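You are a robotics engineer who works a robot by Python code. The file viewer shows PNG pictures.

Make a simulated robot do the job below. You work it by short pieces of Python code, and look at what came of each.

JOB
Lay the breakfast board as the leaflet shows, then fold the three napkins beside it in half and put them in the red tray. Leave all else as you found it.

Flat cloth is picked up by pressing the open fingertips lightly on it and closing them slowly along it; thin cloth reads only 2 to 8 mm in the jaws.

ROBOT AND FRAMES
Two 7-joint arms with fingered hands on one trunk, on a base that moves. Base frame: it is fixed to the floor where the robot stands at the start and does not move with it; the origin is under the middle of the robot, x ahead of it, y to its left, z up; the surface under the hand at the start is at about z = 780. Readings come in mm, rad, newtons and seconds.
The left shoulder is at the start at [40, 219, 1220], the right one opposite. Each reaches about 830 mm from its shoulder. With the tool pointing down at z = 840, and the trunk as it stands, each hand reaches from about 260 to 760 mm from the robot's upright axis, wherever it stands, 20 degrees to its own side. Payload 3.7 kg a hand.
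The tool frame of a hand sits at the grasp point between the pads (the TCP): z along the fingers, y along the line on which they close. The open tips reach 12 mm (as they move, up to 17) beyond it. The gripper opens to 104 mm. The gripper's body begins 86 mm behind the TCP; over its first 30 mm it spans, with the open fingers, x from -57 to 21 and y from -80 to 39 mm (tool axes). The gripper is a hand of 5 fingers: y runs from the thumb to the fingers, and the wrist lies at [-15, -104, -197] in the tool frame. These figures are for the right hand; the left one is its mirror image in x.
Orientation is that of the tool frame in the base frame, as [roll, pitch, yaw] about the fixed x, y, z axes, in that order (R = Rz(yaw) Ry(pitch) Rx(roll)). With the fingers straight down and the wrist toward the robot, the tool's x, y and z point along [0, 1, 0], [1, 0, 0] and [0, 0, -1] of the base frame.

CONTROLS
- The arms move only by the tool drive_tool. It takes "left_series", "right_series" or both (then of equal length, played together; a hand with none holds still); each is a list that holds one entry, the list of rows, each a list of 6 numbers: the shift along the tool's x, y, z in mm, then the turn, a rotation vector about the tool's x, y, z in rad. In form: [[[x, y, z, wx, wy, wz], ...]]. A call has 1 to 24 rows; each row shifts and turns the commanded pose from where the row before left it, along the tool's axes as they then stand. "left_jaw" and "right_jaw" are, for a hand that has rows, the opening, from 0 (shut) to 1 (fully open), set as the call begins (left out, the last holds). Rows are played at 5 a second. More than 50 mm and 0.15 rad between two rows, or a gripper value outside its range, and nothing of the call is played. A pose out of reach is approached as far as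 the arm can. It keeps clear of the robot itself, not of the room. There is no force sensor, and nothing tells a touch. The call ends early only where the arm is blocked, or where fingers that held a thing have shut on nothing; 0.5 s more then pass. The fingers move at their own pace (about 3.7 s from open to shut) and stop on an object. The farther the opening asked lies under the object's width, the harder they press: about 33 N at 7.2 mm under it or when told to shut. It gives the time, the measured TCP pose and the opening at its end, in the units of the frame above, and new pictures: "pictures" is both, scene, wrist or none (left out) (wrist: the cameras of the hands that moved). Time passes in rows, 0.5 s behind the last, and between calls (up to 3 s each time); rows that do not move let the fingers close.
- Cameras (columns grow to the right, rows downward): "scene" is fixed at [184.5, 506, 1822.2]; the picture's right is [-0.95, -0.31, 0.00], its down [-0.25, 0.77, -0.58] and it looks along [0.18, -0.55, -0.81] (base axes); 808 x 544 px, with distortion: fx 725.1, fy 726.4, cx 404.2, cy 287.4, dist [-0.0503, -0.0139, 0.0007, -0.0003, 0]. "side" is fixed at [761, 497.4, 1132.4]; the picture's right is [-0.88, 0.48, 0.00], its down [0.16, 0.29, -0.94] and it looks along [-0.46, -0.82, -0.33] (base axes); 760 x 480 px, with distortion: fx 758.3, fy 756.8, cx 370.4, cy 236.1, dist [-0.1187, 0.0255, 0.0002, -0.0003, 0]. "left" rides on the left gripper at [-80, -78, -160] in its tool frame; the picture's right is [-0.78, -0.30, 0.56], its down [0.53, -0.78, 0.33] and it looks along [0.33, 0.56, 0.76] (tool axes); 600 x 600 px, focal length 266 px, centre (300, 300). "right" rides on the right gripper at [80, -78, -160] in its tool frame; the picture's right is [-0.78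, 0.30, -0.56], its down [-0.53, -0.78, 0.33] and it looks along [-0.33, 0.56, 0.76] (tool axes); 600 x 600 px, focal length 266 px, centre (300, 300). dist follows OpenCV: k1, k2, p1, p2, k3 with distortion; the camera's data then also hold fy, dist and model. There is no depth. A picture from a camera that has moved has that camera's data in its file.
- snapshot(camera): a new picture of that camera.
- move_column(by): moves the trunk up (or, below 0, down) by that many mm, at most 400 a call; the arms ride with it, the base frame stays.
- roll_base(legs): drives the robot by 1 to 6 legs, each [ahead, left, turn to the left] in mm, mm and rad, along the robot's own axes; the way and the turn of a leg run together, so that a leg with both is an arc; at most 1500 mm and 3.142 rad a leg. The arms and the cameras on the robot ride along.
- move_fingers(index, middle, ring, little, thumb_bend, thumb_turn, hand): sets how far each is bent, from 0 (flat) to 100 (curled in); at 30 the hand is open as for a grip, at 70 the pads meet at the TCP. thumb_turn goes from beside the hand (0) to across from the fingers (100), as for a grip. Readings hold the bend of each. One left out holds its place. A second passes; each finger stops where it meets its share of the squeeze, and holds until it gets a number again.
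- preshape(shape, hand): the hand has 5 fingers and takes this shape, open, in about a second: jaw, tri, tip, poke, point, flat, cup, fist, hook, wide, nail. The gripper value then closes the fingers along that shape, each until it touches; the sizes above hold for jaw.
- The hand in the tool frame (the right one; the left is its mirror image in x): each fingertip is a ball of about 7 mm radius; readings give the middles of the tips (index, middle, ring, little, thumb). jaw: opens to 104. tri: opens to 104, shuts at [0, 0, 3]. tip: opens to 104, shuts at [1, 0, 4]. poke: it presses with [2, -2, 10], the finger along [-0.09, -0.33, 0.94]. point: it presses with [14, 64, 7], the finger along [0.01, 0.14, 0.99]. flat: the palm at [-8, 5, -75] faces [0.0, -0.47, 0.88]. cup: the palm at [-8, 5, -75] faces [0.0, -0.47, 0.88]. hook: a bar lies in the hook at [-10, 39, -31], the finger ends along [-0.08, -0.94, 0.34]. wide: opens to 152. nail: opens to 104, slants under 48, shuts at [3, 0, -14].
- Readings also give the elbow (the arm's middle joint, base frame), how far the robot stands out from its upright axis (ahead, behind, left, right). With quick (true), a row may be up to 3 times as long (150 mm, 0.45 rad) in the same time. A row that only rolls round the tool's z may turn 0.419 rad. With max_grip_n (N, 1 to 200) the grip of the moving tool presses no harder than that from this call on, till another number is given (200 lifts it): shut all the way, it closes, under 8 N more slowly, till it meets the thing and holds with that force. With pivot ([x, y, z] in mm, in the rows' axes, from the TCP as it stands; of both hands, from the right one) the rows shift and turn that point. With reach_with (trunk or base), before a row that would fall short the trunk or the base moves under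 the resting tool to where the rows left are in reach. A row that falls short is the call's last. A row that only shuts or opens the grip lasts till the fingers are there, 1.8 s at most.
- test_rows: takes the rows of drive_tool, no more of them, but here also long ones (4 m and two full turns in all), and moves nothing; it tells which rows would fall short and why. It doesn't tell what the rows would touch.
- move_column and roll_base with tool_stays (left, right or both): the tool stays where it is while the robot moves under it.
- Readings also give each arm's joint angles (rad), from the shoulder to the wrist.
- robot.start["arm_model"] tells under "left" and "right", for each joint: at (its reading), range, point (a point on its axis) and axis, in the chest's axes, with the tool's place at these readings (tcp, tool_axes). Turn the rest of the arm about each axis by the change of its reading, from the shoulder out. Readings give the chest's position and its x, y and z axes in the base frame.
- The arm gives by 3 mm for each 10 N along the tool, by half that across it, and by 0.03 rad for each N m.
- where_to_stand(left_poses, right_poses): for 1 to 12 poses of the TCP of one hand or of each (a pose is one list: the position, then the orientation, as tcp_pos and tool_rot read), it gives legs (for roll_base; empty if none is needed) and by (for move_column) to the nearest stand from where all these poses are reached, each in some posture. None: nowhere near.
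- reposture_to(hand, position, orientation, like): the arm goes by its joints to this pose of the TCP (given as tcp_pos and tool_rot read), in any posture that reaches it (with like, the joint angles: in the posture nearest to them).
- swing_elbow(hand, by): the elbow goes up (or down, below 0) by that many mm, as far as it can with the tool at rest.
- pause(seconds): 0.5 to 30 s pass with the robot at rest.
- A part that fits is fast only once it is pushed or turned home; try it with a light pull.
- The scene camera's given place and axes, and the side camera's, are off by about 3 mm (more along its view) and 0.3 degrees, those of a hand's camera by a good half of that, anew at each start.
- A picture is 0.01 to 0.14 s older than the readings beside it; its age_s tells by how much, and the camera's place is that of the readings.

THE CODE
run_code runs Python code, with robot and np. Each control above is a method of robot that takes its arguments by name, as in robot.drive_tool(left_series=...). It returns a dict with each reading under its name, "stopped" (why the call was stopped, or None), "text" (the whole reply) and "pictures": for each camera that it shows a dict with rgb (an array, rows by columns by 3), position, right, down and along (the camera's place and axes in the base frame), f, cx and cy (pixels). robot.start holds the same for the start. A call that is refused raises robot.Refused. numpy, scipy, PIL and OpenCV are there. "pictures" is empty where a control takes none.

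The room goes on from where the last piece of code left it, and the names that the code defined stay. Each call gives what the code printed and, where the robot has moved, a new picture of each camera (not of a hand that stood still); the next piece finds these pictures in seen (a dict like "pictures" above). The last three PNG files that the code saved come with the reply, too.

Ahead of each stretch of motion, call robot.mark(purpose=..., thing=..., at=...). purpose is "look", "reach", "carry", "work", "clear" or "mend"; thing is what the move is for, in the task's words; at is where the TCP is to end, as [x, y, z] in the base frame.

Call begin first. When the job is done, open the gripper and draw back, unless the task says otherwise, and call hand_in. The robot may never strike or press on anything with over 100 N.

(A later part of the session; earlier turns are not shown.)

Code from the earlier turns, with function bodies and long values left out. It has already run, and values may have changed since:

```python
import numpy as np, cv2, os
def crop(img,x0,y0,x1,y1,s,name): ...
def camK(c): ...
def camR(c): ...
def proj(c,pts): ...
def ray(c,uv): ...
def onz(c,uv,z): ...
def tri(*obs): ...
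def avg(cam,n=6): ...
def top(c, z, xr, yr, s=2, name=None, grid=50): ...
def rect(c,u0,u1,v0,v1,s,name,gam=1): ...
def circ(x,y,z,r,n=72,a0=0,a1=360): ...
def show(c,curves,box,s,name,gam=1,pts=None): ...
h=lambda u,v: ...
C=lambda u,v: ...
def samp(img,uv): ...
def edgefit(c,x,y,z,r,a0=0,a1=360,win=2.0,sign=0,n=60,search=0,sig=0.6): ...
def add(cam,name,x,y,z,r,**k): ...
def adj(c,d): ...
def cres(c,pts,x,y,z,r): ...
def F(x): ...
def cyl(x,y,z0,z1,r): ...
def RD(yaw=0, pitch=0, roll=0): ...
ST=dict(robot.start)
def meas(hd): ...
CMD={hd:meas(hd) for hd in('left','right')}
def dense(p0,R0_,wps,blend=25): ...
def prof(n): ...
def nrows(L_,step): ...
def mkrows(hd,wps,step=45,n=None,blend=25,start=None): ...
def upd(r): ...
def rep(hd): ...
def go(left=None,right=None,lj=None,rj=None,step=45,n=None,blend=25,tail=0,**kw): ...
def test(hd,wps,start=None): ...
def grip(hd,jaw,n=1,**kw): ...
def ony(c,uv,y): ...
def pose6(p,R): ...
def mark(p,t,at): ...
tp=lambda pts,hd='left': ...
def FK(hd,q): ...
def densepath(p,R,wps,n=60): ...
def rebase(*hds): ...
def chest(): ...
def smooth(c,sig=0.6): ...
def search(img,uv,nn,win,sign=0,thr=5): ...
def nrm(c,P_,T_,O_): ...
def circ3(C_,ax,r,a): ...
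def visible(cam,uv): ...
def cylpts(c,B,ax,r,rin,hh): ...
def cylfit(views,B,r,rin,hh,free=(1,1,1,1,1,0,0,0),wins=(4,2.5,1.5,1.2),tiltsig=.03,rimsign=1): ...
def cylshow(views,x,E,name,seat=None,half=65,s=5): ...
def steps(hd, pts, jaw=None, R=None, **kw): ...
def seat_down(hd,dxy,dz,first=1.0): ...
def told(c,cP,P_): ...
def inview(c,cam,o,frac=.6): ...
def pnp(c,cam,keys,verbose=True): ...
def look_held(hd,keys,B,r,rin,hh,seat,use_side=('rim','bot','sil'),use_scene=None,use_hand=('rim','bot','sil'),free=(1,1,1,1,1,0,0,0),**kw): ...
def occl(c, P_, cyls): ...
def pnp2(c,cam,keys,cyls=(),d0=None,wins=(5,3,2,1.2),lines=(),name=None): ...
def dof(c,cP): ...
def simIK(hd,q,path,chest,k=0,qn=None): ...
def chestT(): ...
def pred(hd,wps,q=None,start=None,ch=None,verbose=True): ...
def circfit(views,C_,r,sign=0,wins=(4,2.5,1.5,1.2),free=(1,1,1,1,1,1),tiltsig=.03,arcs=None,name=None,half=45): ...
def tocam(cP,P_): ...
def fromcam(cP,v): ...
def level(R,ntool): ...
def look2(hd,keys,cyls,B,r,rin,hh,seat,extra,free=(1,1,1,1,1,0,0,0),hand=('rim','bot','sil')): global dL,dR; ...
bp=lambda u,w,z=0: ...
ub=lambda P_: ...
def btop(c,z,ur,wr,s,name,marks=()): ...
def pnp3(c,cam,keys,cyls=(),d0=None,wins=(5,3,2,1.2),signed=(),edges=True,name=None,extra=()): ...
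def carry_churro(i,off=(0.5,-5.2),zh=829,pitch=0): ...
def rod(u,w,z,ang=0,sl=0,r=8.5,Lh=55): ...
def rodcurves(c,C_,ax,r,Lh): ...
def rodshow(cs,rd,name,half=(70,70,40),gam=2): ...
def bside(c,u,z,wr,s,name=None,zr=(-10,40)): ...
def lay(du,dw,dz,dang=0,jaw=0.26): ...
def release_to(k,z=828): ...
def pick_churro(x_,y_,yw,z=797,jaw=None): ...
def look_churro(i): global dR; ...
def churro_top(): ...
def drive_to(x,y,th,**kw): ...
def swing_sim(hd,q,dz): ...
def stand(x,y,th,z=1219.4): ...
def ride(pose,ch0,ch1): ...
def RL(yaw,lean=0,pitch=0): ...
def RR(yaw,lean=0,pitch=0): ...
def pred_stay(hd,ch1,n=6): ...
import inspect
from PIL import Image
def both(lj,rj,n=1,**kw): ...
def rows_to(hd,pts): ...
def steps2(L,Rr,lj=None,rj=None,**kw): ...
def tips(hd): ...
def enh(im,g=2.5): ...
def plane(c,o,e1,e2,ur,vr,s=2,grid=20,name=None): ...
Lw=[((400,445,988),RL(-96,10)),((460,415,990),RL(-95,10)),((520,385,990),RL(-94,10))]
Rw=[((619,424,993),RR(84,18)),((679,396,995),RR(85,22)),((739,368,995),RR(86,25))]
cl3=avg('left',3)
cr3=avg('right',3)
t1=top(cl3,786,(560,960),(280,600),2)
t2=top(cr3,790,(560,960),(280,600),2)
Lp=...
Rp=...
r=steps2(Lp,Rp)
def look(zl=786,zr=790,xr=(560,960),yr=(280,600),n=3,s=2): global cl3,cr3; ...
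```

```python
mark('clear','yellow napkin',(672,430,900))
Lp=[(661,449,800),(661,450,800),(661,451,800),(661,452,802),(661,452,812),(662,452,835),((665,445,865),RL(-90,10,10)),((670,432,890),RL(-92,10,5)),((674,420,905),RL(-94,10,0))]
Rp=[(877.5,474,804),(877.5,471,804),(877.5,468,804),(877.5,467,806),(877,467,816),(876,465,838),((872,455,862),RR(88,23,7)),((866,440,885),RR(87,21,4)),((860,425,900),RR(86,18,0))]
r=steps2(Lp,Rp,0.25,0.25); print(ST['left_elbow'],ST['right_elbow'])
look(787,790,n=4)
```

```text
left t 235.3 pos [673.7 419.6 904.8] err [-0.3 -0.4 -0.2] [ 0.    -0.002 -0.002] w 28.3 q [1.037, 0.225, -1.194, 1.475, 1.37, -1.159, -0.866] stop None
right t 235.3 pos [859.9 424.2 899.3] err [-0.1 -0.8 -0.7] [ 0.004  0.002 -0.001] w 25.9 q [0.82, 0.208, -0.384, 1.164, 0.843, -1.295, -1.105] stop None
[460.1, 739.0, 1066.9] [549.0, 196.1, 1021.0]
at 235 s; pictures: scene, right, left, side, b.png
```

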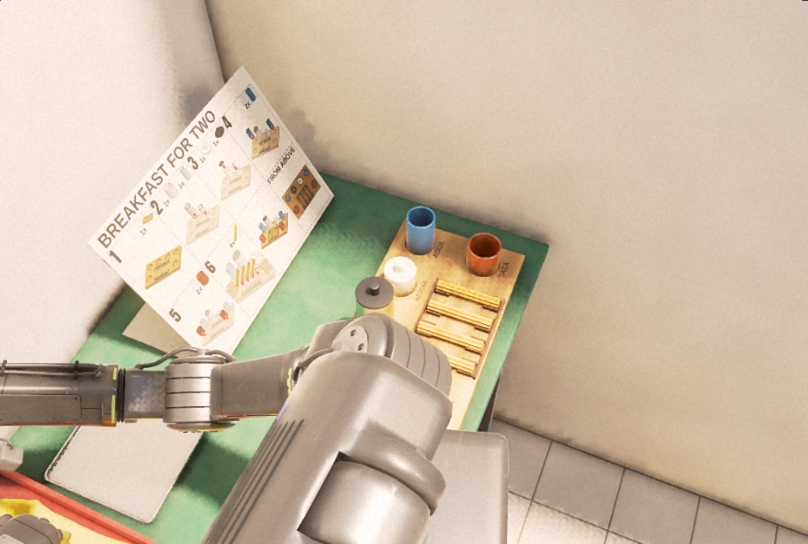

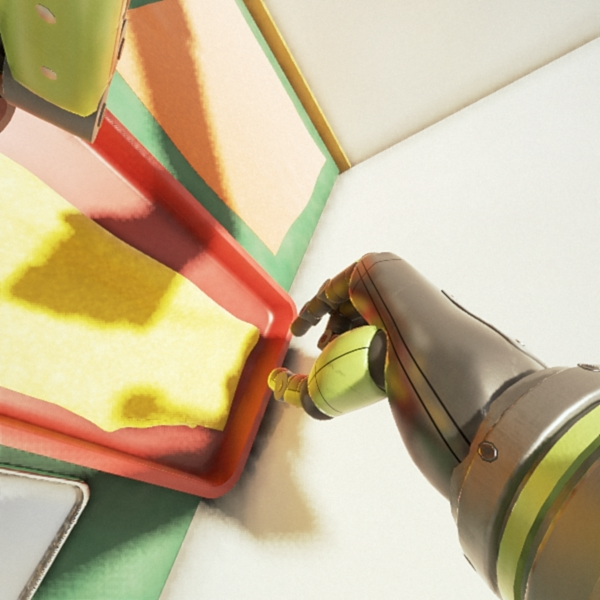

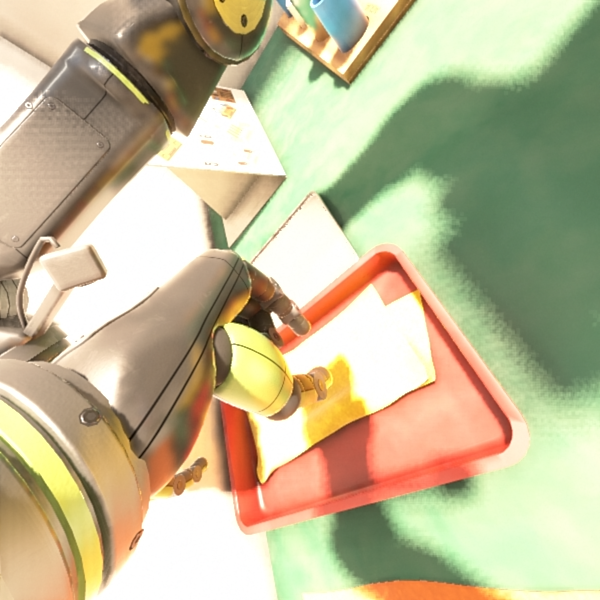

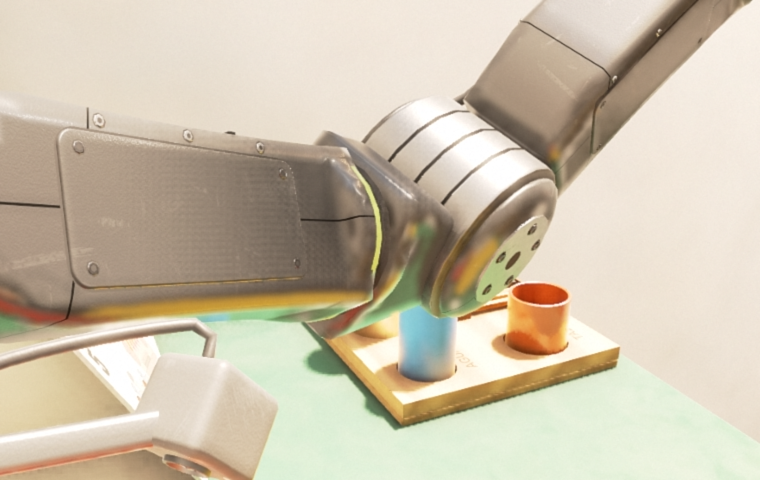

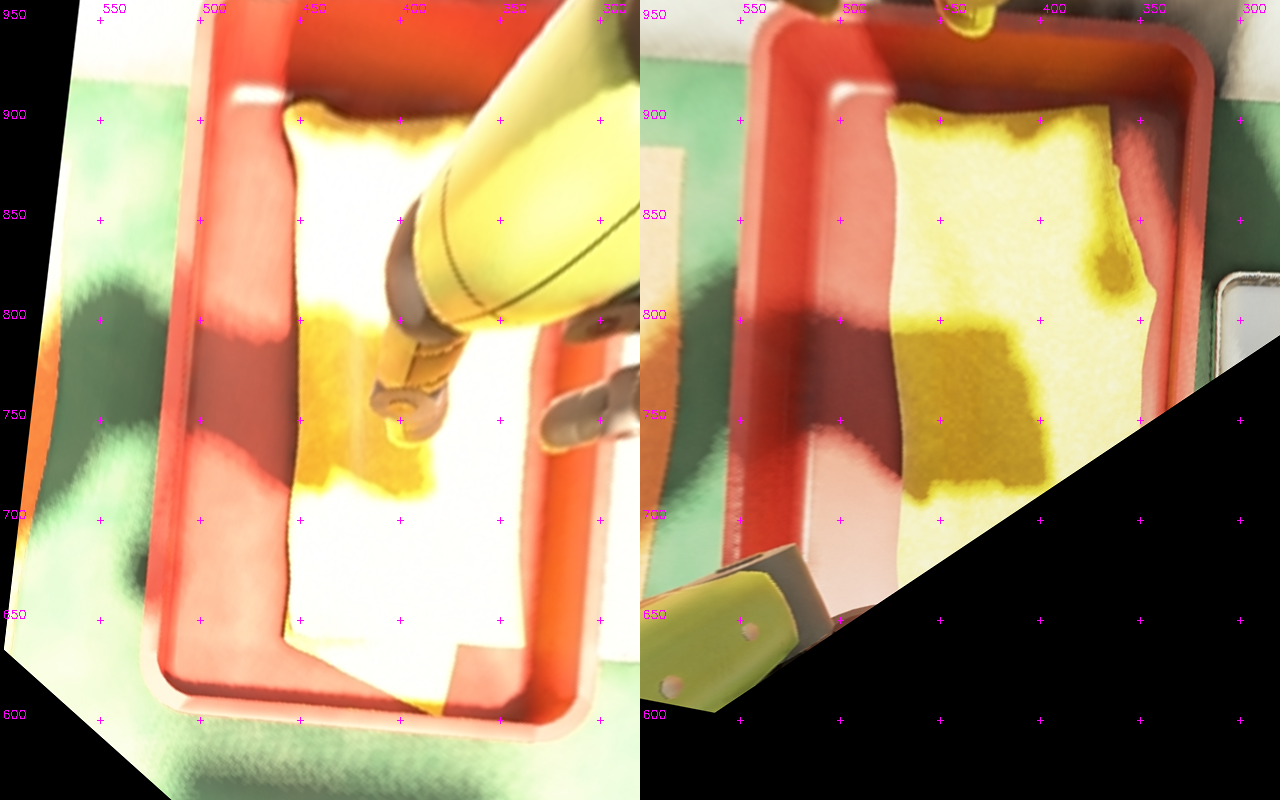

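```python
cl3=avg('left',8); cr3=avg('right',8)
p,R=meas('right')
a=plane(cr3,p,R[:,1],-R[:,2],(-90,90),(-20,110),4,grid=10)
p,R=meas('left')
b=plane(cl3,p,R[:,1],-R[:,2],(-90,90),(-20,110),4,grid=10)
Image.fromarray(np.hstack([a,b])).save('a.png')
t2=top(cr3,790,(740,940),(310,530),4,grid=20)
t1=top(cl3,787,(590,790),(310,530),4,grid=20)
def enh2(im):
    b=im[:,:,2].astype(float); g=np.clip((b-100)*1.7,0,255); return np.dstack([g,g,g]).astype(np.uint8)
Image.fromarray(np.hstack([enh(t1,3),enh(t2,3)])).save('b.png')
print(ST['left_fingertips'],ST['right_fingertips'])
```

```text
[[0.3, 21.2, 3.6], [7.7, -4.3, -47.1], [24.7, -6.0, -56.4], [35.3, -7.2, -62.0], [0.7, -22.1, 3.8]] [[-0.2, 20.4, 3.7], [-8.3, -4.3, -46.9], [-24.5, -7.1, -55.5], [-35.5, -8.4, -62.6], [0.0, -20.8, 2.8]]
at 235 s; pictures: a.png, b.png
```

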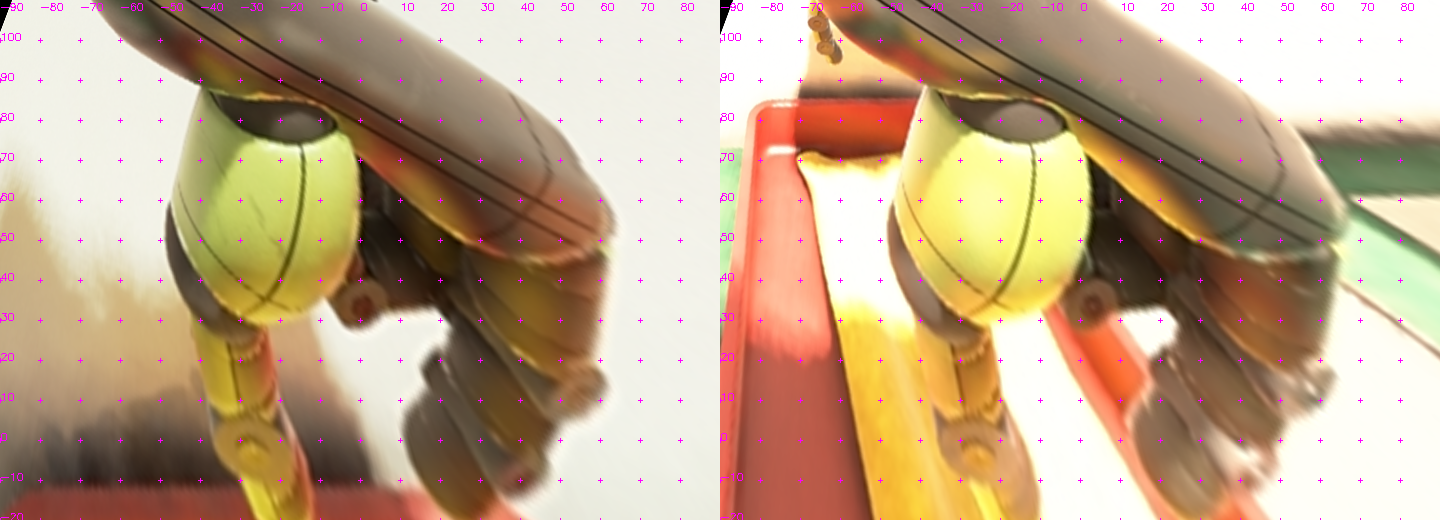

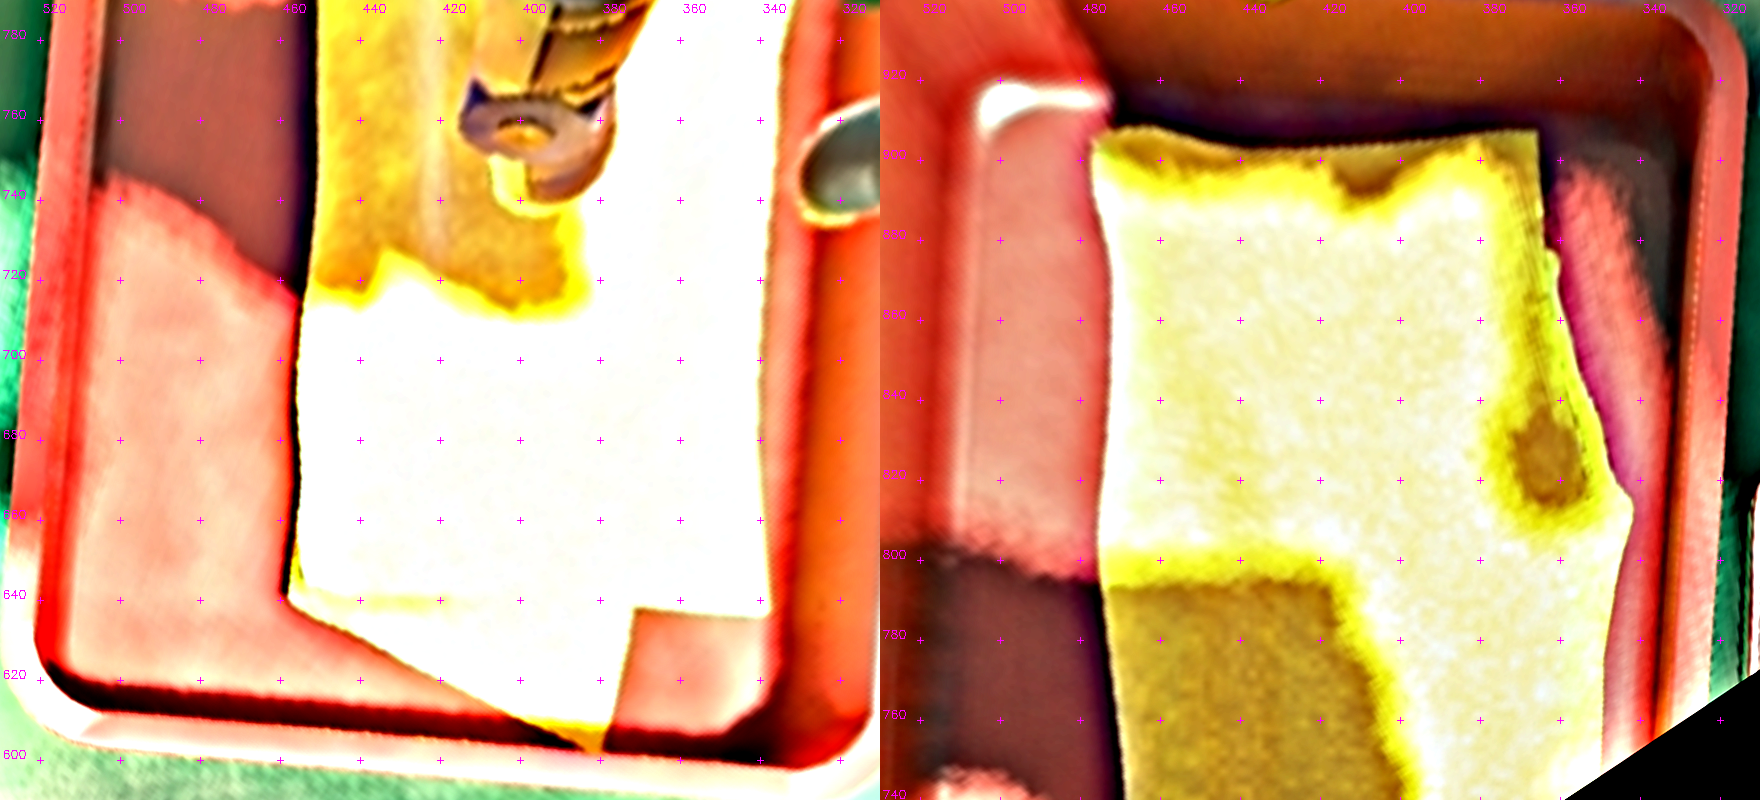

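```python
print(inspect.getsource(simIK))
def armpts(hd,q,ch):
    o=fk(hd,q) if 'fk' in globals() else None
    return o
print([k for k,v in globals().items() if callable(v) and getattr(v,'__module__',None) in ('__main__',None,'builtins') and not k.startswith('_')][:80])
for yaw in (-5,-20):
    R=RL(yaw,0); p=np.array([655,352,795.]); print('cam',(p+R@[-80,-78,-160]).round(),'wrist',(p+R@[15,-104,-197]).round())
    pred('left',[((660,365,850),R),((655,352,795),None),((640,365,850),RL(-50,5))])
pred('right',[((858,395,860),RR(86,12)),((862,383,800),RR(86,10))])
```

```text
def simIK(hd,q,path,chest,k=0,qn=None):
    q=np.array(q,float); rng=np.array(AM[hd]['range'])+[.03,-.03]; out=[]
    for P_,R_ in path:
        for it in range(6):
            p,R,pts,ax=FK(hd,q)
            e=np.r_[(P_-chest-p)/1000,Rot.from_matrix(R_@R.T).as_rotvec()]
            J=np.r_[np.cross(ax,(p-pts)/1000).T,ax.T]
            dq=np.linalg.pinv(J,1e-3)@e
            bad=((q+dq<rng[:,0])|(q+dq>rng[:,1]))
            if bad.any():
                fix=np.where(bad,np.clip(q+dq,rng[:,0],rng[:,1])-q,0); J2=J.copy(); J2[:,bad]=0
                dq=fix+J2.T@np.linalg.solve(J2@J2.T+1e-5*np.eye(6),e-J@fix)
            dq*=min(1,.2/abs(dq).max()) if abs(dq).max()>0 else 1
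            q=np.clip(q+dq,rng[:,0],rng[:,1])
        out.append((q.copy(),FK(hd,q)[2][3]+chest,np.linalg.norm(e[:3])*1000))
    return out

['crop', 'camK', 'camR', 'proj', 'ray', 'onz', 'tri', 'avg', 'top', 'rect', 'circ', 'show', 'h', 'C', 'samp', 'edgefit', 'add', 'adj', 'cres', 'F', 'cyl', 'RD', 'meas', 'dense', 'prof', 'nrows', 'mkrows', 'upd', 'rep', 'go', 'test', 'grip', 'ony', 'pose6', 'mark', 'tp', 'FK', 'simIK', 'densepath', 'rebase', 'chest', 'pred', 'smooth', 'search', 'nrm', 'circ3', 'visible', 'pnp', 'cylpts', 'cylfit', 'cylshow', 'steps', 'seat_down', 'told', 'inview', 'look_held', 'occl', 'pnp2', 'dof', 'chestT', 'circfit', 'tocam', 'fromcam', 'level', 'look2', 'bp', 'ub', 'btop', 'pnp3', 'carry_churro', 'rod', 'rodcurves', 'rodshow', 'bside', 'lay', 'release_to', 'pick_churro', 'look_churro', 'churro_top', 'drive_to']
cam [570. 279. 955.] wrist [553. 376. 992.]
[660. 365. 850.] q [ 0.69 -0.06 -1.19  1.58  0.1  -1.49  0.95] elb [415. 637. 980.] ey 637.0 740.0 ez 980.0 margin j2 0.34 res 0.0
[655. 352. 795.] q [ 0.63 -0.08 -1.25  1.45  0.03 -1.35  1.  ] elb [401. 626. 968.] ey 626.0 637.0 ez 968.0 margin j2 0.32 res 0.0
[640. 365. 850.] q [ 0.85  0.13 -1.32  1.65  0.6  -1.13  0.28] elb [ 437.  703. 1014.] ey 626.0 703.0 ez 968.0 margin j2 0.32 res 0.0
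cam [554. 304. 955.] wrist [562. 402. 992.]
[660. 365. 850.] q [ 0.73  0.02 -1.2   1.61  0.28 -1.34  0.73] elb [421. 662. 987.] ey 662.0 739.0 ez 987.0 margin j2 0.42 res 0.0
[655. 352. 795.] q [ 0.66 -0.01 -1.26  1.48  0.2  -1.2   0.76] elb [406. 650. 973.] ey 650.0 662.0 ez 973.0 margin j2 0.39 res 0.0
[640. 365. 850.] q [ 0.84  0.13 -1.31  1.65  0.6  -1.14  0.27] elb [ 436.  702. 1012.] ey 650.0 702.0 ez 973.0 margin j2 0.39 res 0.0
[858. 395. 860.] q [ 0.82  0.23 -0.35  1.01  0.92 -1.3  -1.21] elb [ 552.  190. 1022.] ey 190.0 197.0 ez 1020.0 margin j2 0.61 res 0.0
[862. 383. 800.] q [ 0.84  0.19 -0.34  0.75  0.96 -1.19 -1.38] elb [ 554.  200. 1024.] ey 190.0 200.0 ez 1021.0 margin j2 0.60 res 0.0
at 235 s; pictures: none, as the robot has not moved
```

```python
rebase()
mark('mend','yellow napkin',(656,355,793))
Rc=RL(-10,0,1.0)
r=go(left=[((664,375,875),RL(-35,2,0.5)),((657,356,835),Rc),((656,355,808),Rc)],right=[((852,392,890),RR(86,14)),((850,380,880),RR(86,12,0.6))],lj=0.32,rj=0.38,blend=15)
tips('left'); print(ST['left_elbow'],ST['right_elbow'])
look(787,790,xr=(580,940),yr=(290,530),s=2.6)
```

```text
left t 239.2 pos [655.3 355.3 808.8] err [-0.7  0.3  0.8] [0.002 0.001 0.006] w 33.1 q [0.661, -0.031, -1.269, 1.518, 0.096, -1.335, 0.946] stop None
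right t 239.2 pos [849.8 380.3 880.6] err [-0.2  0.3  0.6] [-0.003  0.001  0.004] w 36.0 q [0.796, 0.274, -0.335, 1.129, 0.939, -1.367, -1.157] stop None
left tool [[-0.8, 22.6, 3.7], [-0.6, -24.7, 2.7]] base [[677.5, 350.7, 805.5], [630.9, 358.9, 805.7]]
[405.0, 642.1, 974.1] [545.0, 172.9, 1018.1]
at 239 s; pictures: scene, right, left, side, b.png
```

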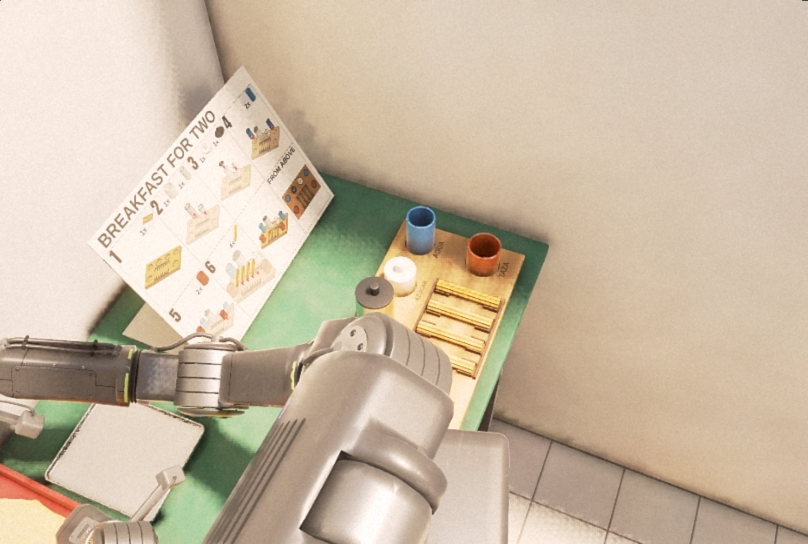

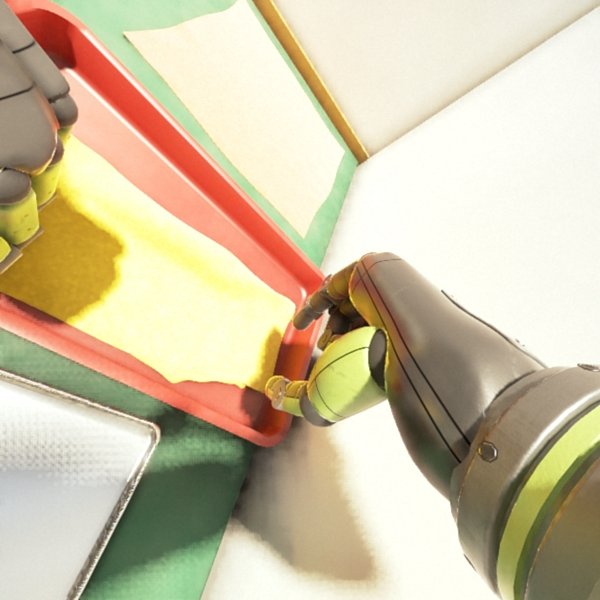

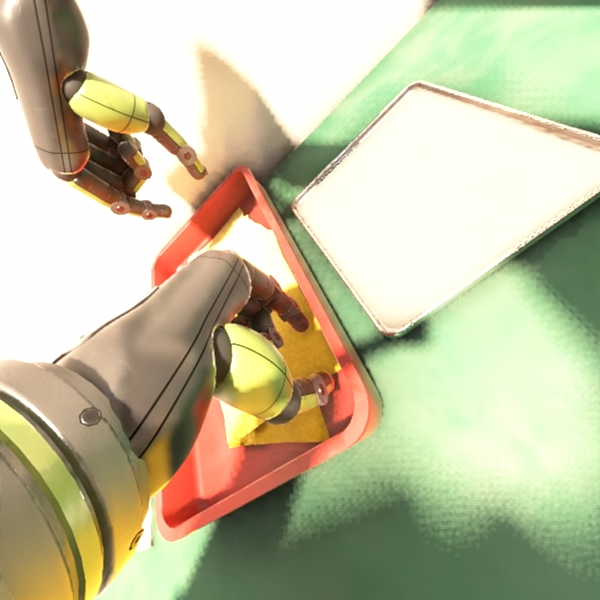

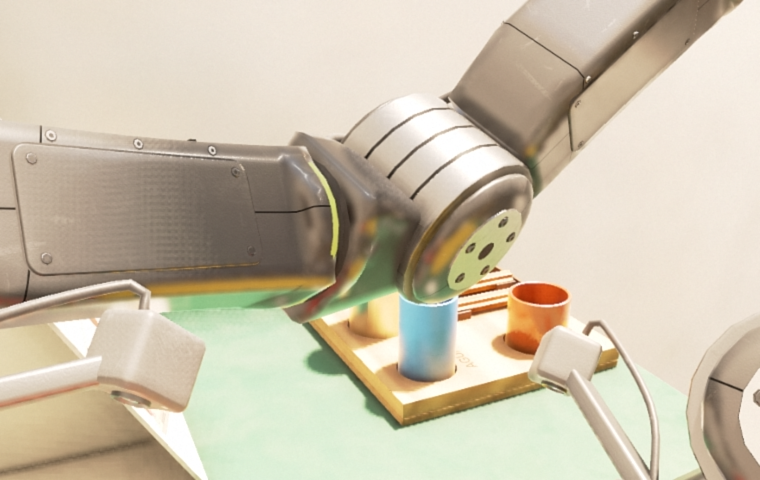

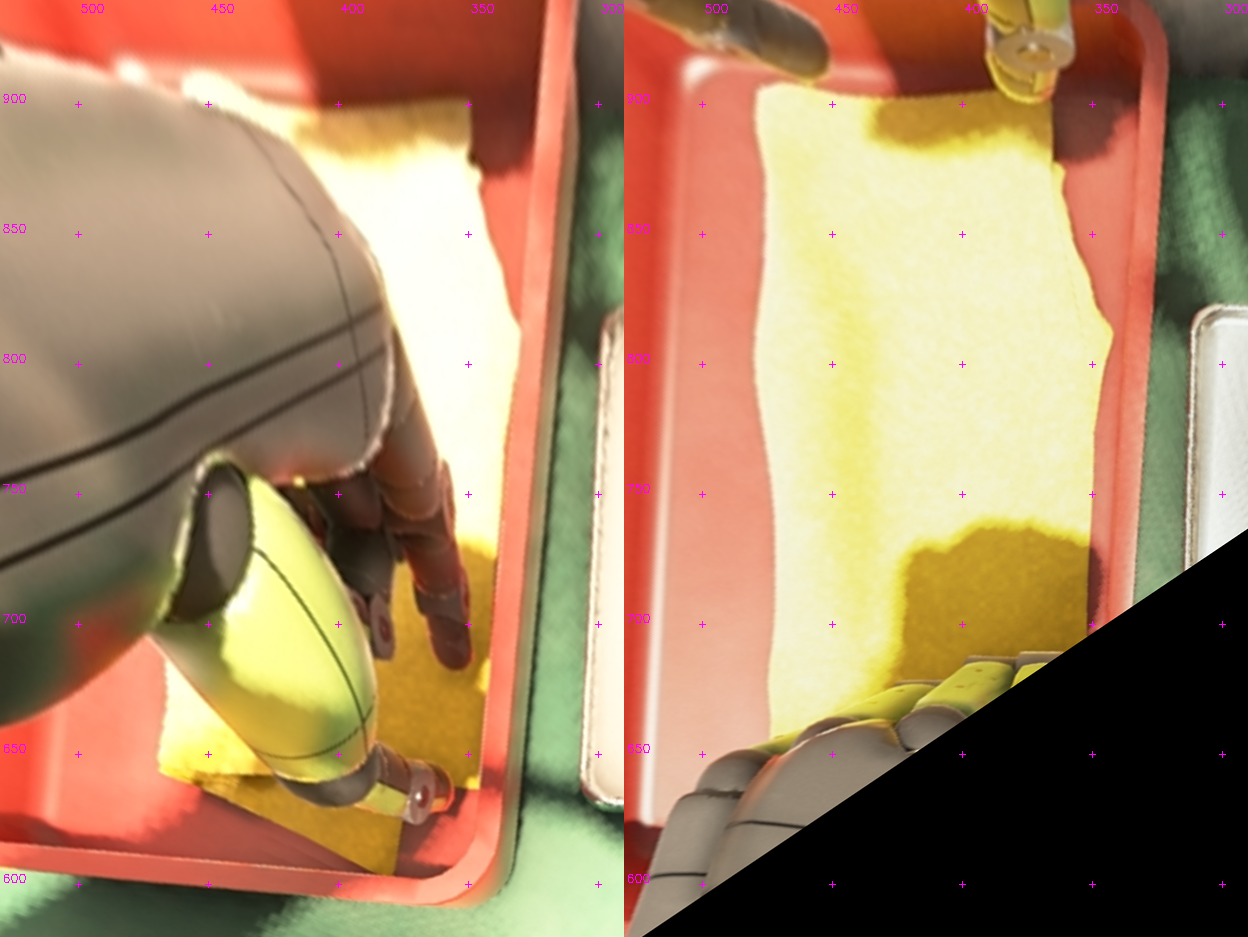

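```python
r=steps2([(659,356,802),(661,356,797),(661,356,793),(661,356,793)],None); tips('left')
err=meas('left')[0][2]-CMD['left'][0][2]
if err<1.5:
    r=steps2([(661,356,793-(2.2-err))],None); tips('left')
r=grip('left',0,n=2,max_grip_n=7); tips('left')
cl3=avg('left',3)
Image.fromarray(cv2.resize(cl3['rgb'][280:460,220:400],None,fx=4.5,fy=4.5,interpolation=cv2.INTER_CUBIC)).save('a.png')
```

```text
left t 240.1 pos [660.3 355.9 797. ] err [-0.7 -0.1  4. ] [0.    0.002 0.006] w 33.7 q [0.656, -0.038, -1.269, 1.47, 0.091, -1.288, 0.942] stop None
left tool [[0.3, 25.1, 4.2], [-0.6, -24.7, 2.7]] base [[685.2, 352.0, 793.2], [635.9, 359.5, 793.9]]
left t 243.2 pos [660.8 353.7 798.1] err [-0.2 -2.3  5.1] [-0.005  0.001  0.002] w 0.0 q [0.656, -0.04, -1.269, 1.47, 0.094, -1.285, 0.941] stop None
left tool [[-1.8, 2.0, 3.9], [2.1, -5.5, 3.8]] base [[662.5, 351.6, 794.2], [655.8, 356.7, 794.2]]
at 243 s; pictures: scene, left, side, a.png
```

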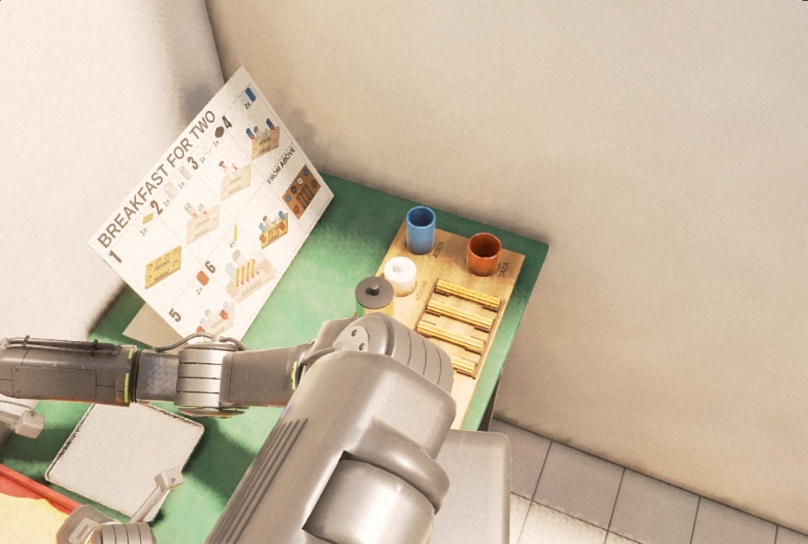

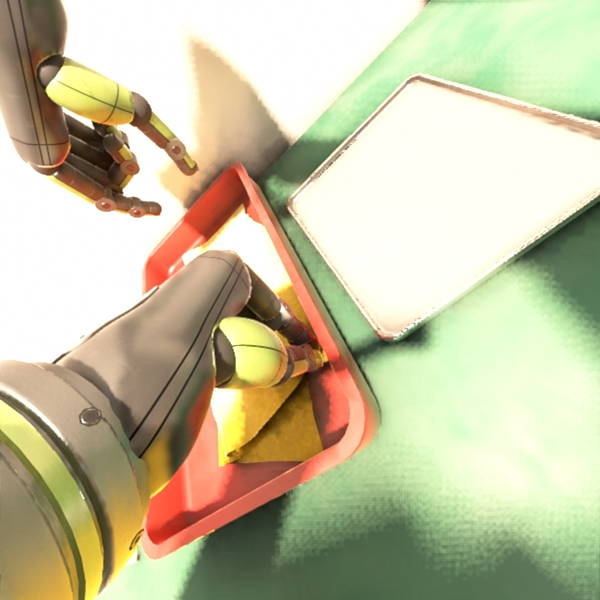

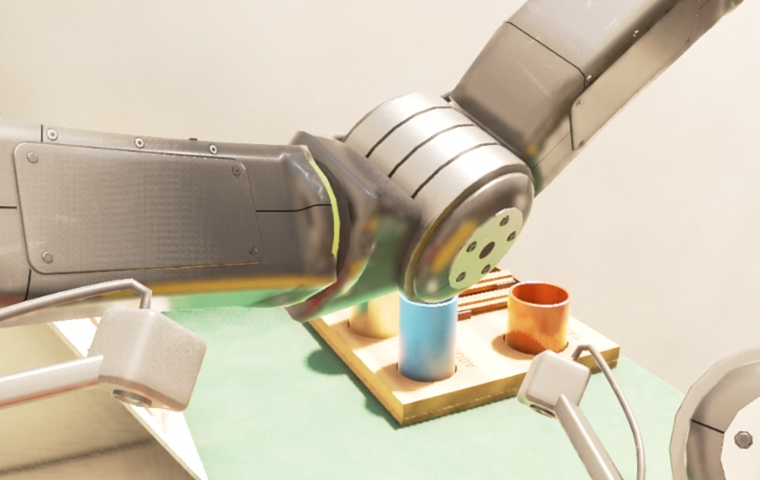

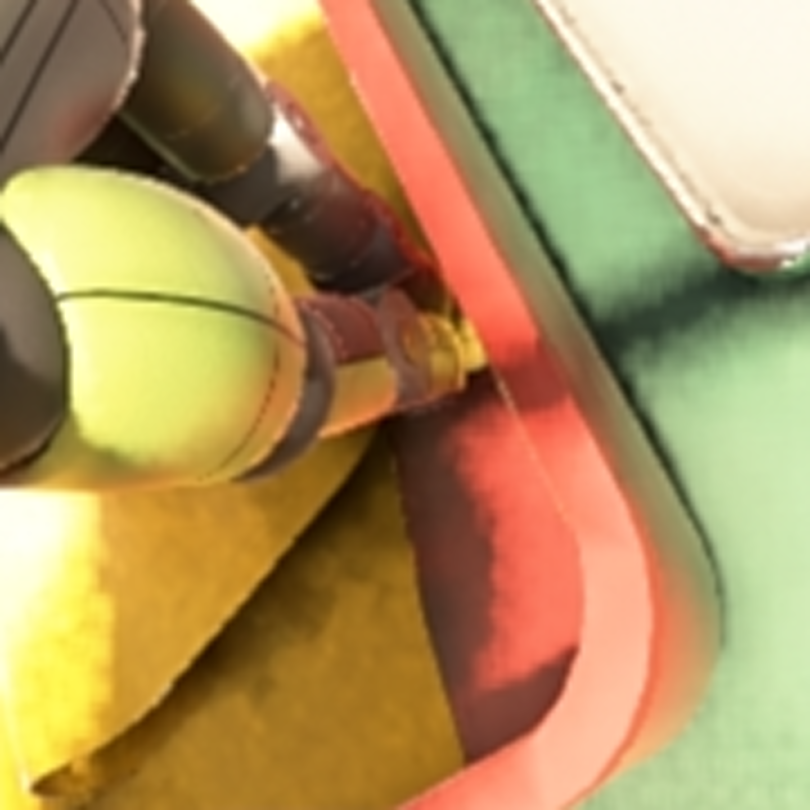

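```python
r=steps2([(661,356,797),(661,356,801),(660,358,810),(657,362,822),(654,366,835)],None,0,max_grip_n=16); tips('left')
cl3=avg('left',3); cr3=avg('right',3)
Image.fromarray(cv2.resize(cl3['rgb'][280:460,220:400],None,fx=4.5,fy=4.5,interpolation=cv2.INTER_CUBIC)).save('a.png')
look(787,790,xr=(580,940),yr=(290,530),s=2.6)
```

```text
left t 244.9 pos [653.9 366.4 835.4] err [-0.1  0.4  0.4] [0.001 0.004 0.006] w 0.0 q [0.679, -0.005, -1.23, 1.611, 0.127, -1.408, 0.915] stop None
left tool [[-2.7, 5.4, 3.2], [2.0, -6.1, 2.4]] base [[658.8, 362.8, 832.3], [648.3, 369.4, 832.9]]
at 245 s; pictures: scene, left, side, a.png, b.png
```

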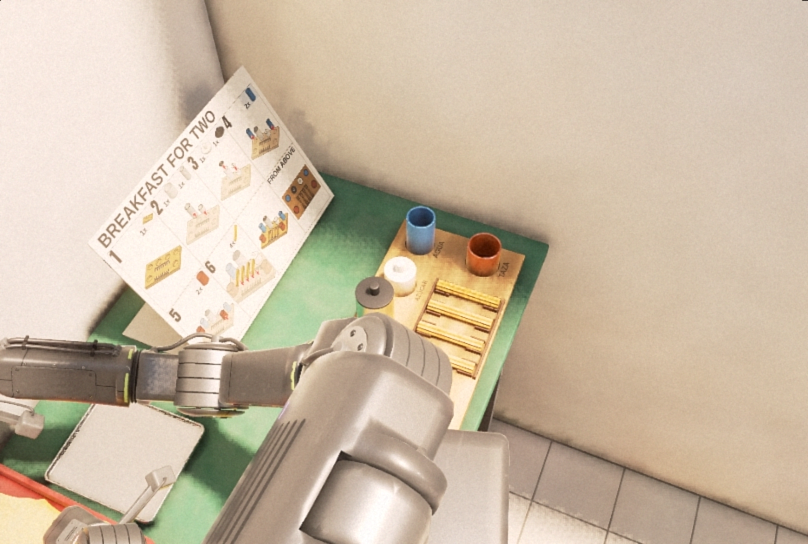

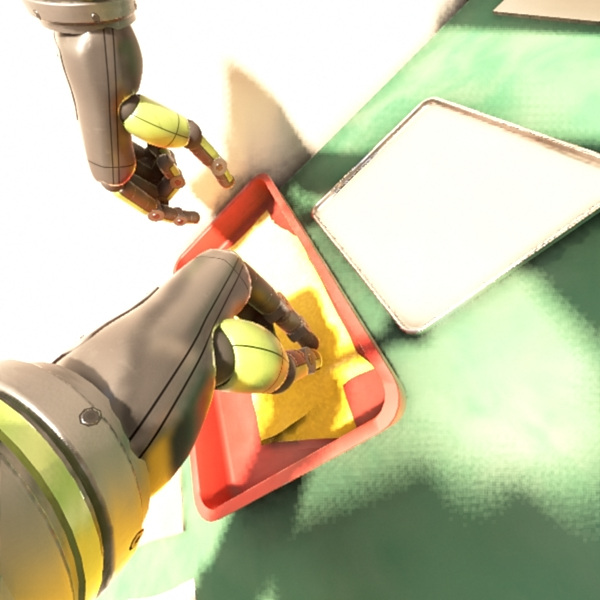

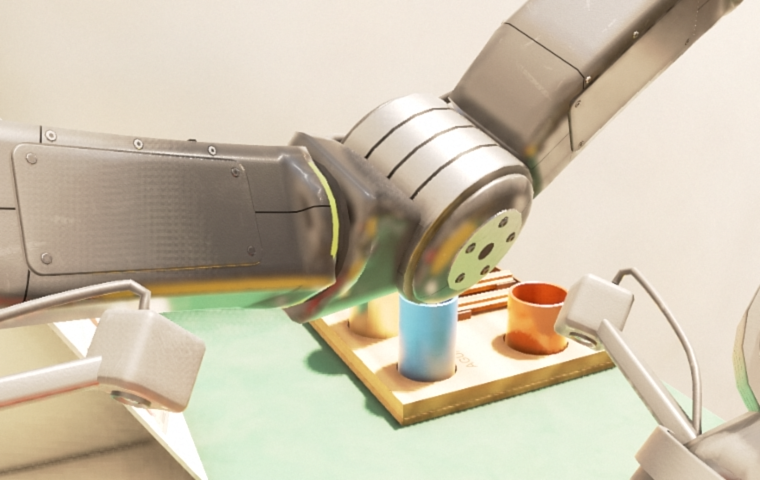

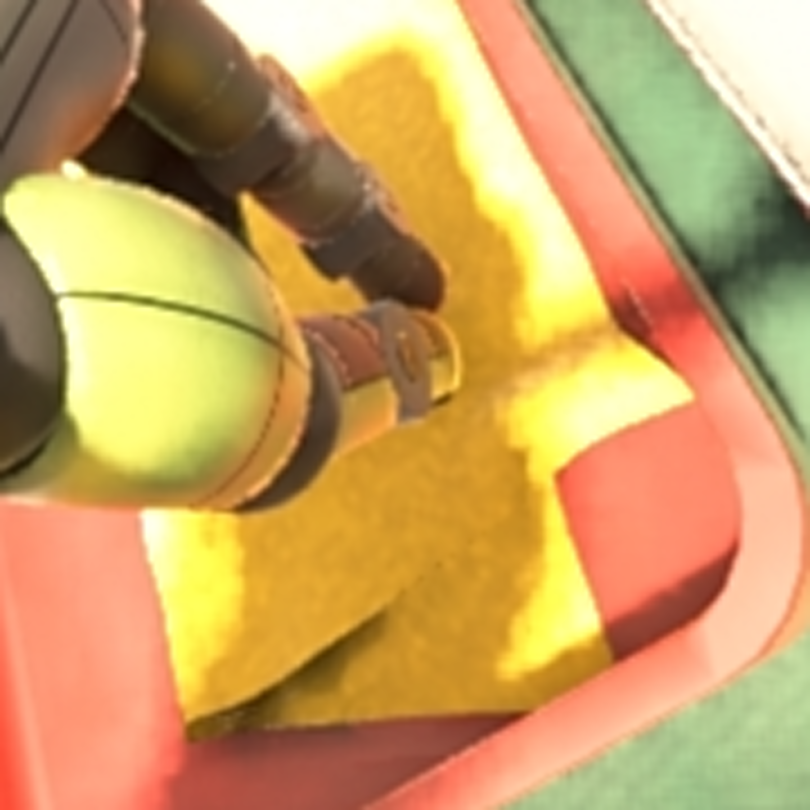

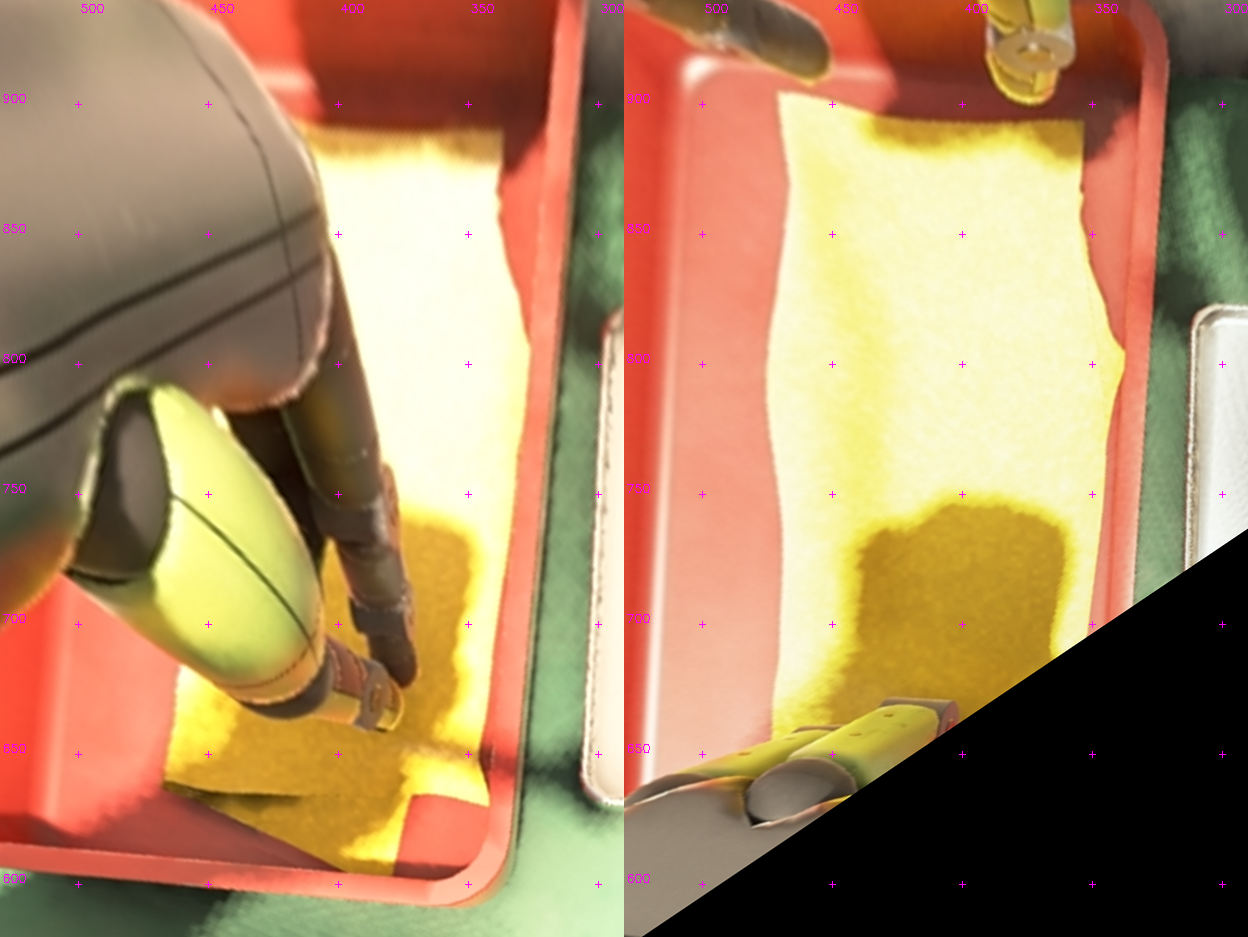

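```python
mark('mend','yellow napkin',(667,357,795))
Rc=RL(-8,0,0.9)
r=steps2([((656,364,833),Rc),(658,362,830),(660,360,826),(662,359,822),(664,358,818),(666,357.5,813),(667,357,808),(667,357,804),(667,357,801),(667,357,799),(667,357,797),(667,357,795)],None,0.6,max_grip_n=12); tips('left')
cl3=avg('left',3)
Image.fromarray(cv2.resize(cl3['rgb'][260:480,200:420],None,fx=4,fy=4,interpolation=cv2.INTER_CUBIC)).save('a.png')
```

```text
left t 247.5 pos [667.  356.9 797.1] err [ 0.  -0.1  2.1] [0.    0.002 0.007] w 64.7 q [0.754, -0.028, -1.375, 1.443, 0.159, -1.285, 1.073] stop None
left tool [[0.0, 38.9, 4.4], [-0.4, -40.2, 2.6]] base [[705.6, 351.7, 793.2], [627.1, 361.8, 794.0]]
at 248 s; pictures: scene, left, side, a.png
```

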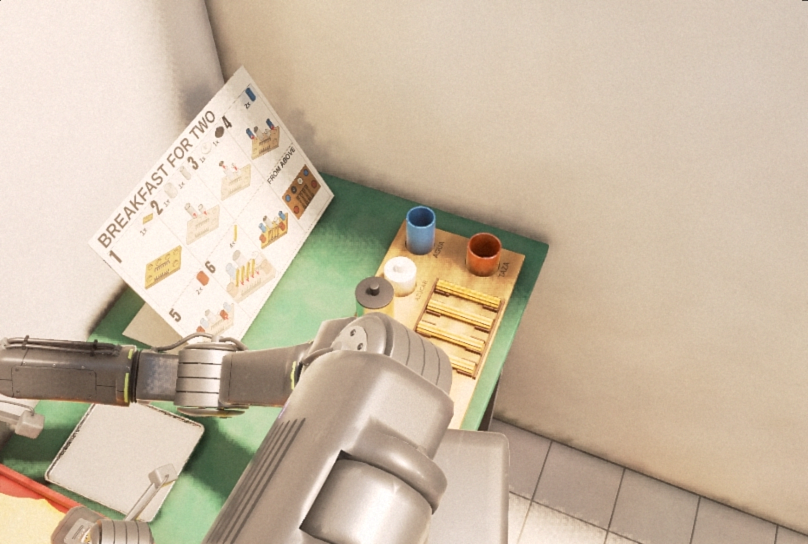

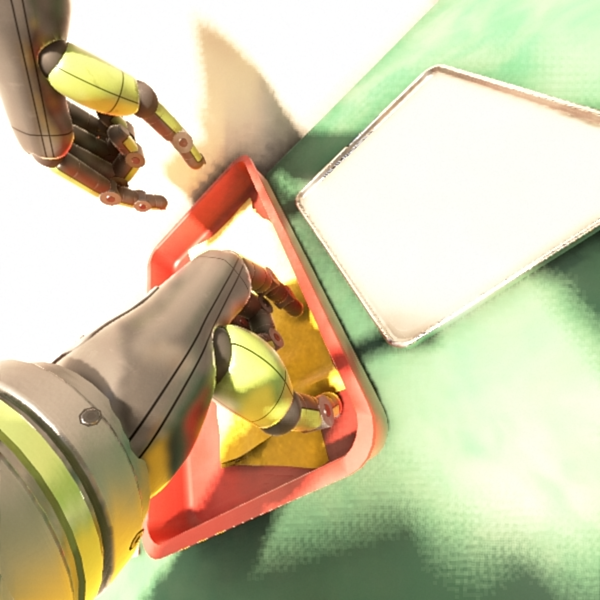

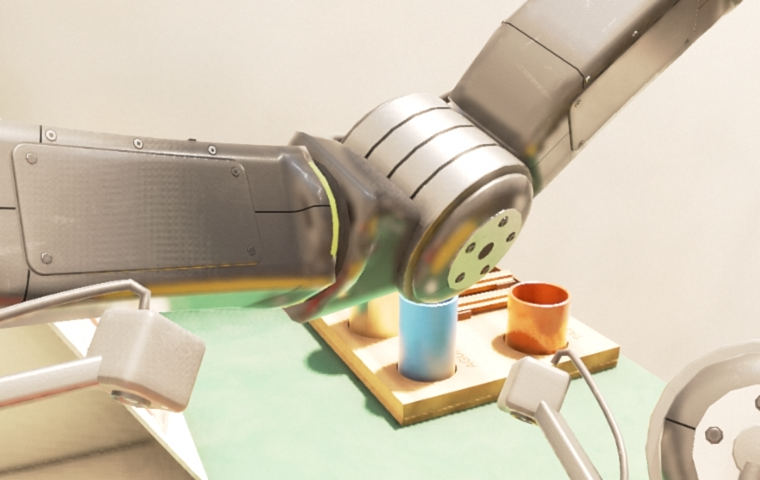

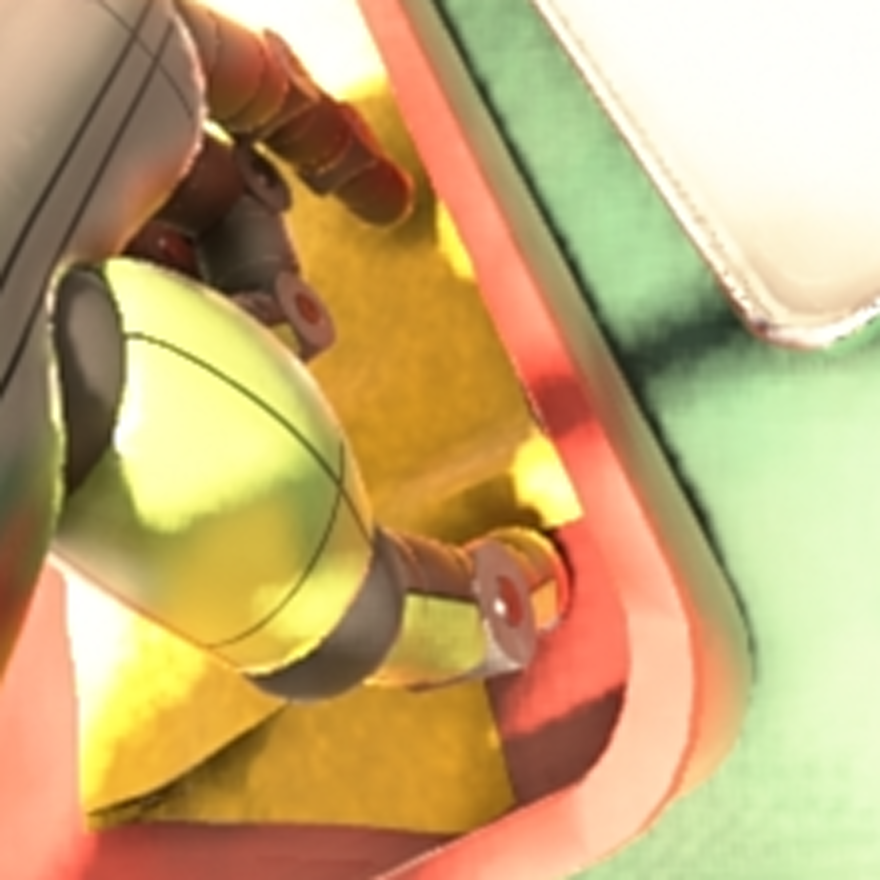

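```python
r=grip('left',0.15,n=2,max_grip_n=7); tips('left')
cl3=avg('left',3)
Image.fromarray(cv2.resize(cl3['rgb'][260:480,200:420],None,fx=4,fy=4,interpolation=cv2.INTER_CUBIC)).save('a.png')
```

```text
left t 249.4 pos [666.8 357.2 796.1] err [-0.2  0.2  1.1] [0.    0.003 0.007] w 15.7 q [0.752, -0.028, -1.375, 1.442, 0.161, -1.285, 1.072] stop None
left tool [[-2.1, 7.0, 2.1], [-0.5, -10.4, 0.4]] base [[673.5, 354.2, 794.1], [656.4, 358.1, 795.6]]
at 249 s; pictures: scene, left, side, a.png
```

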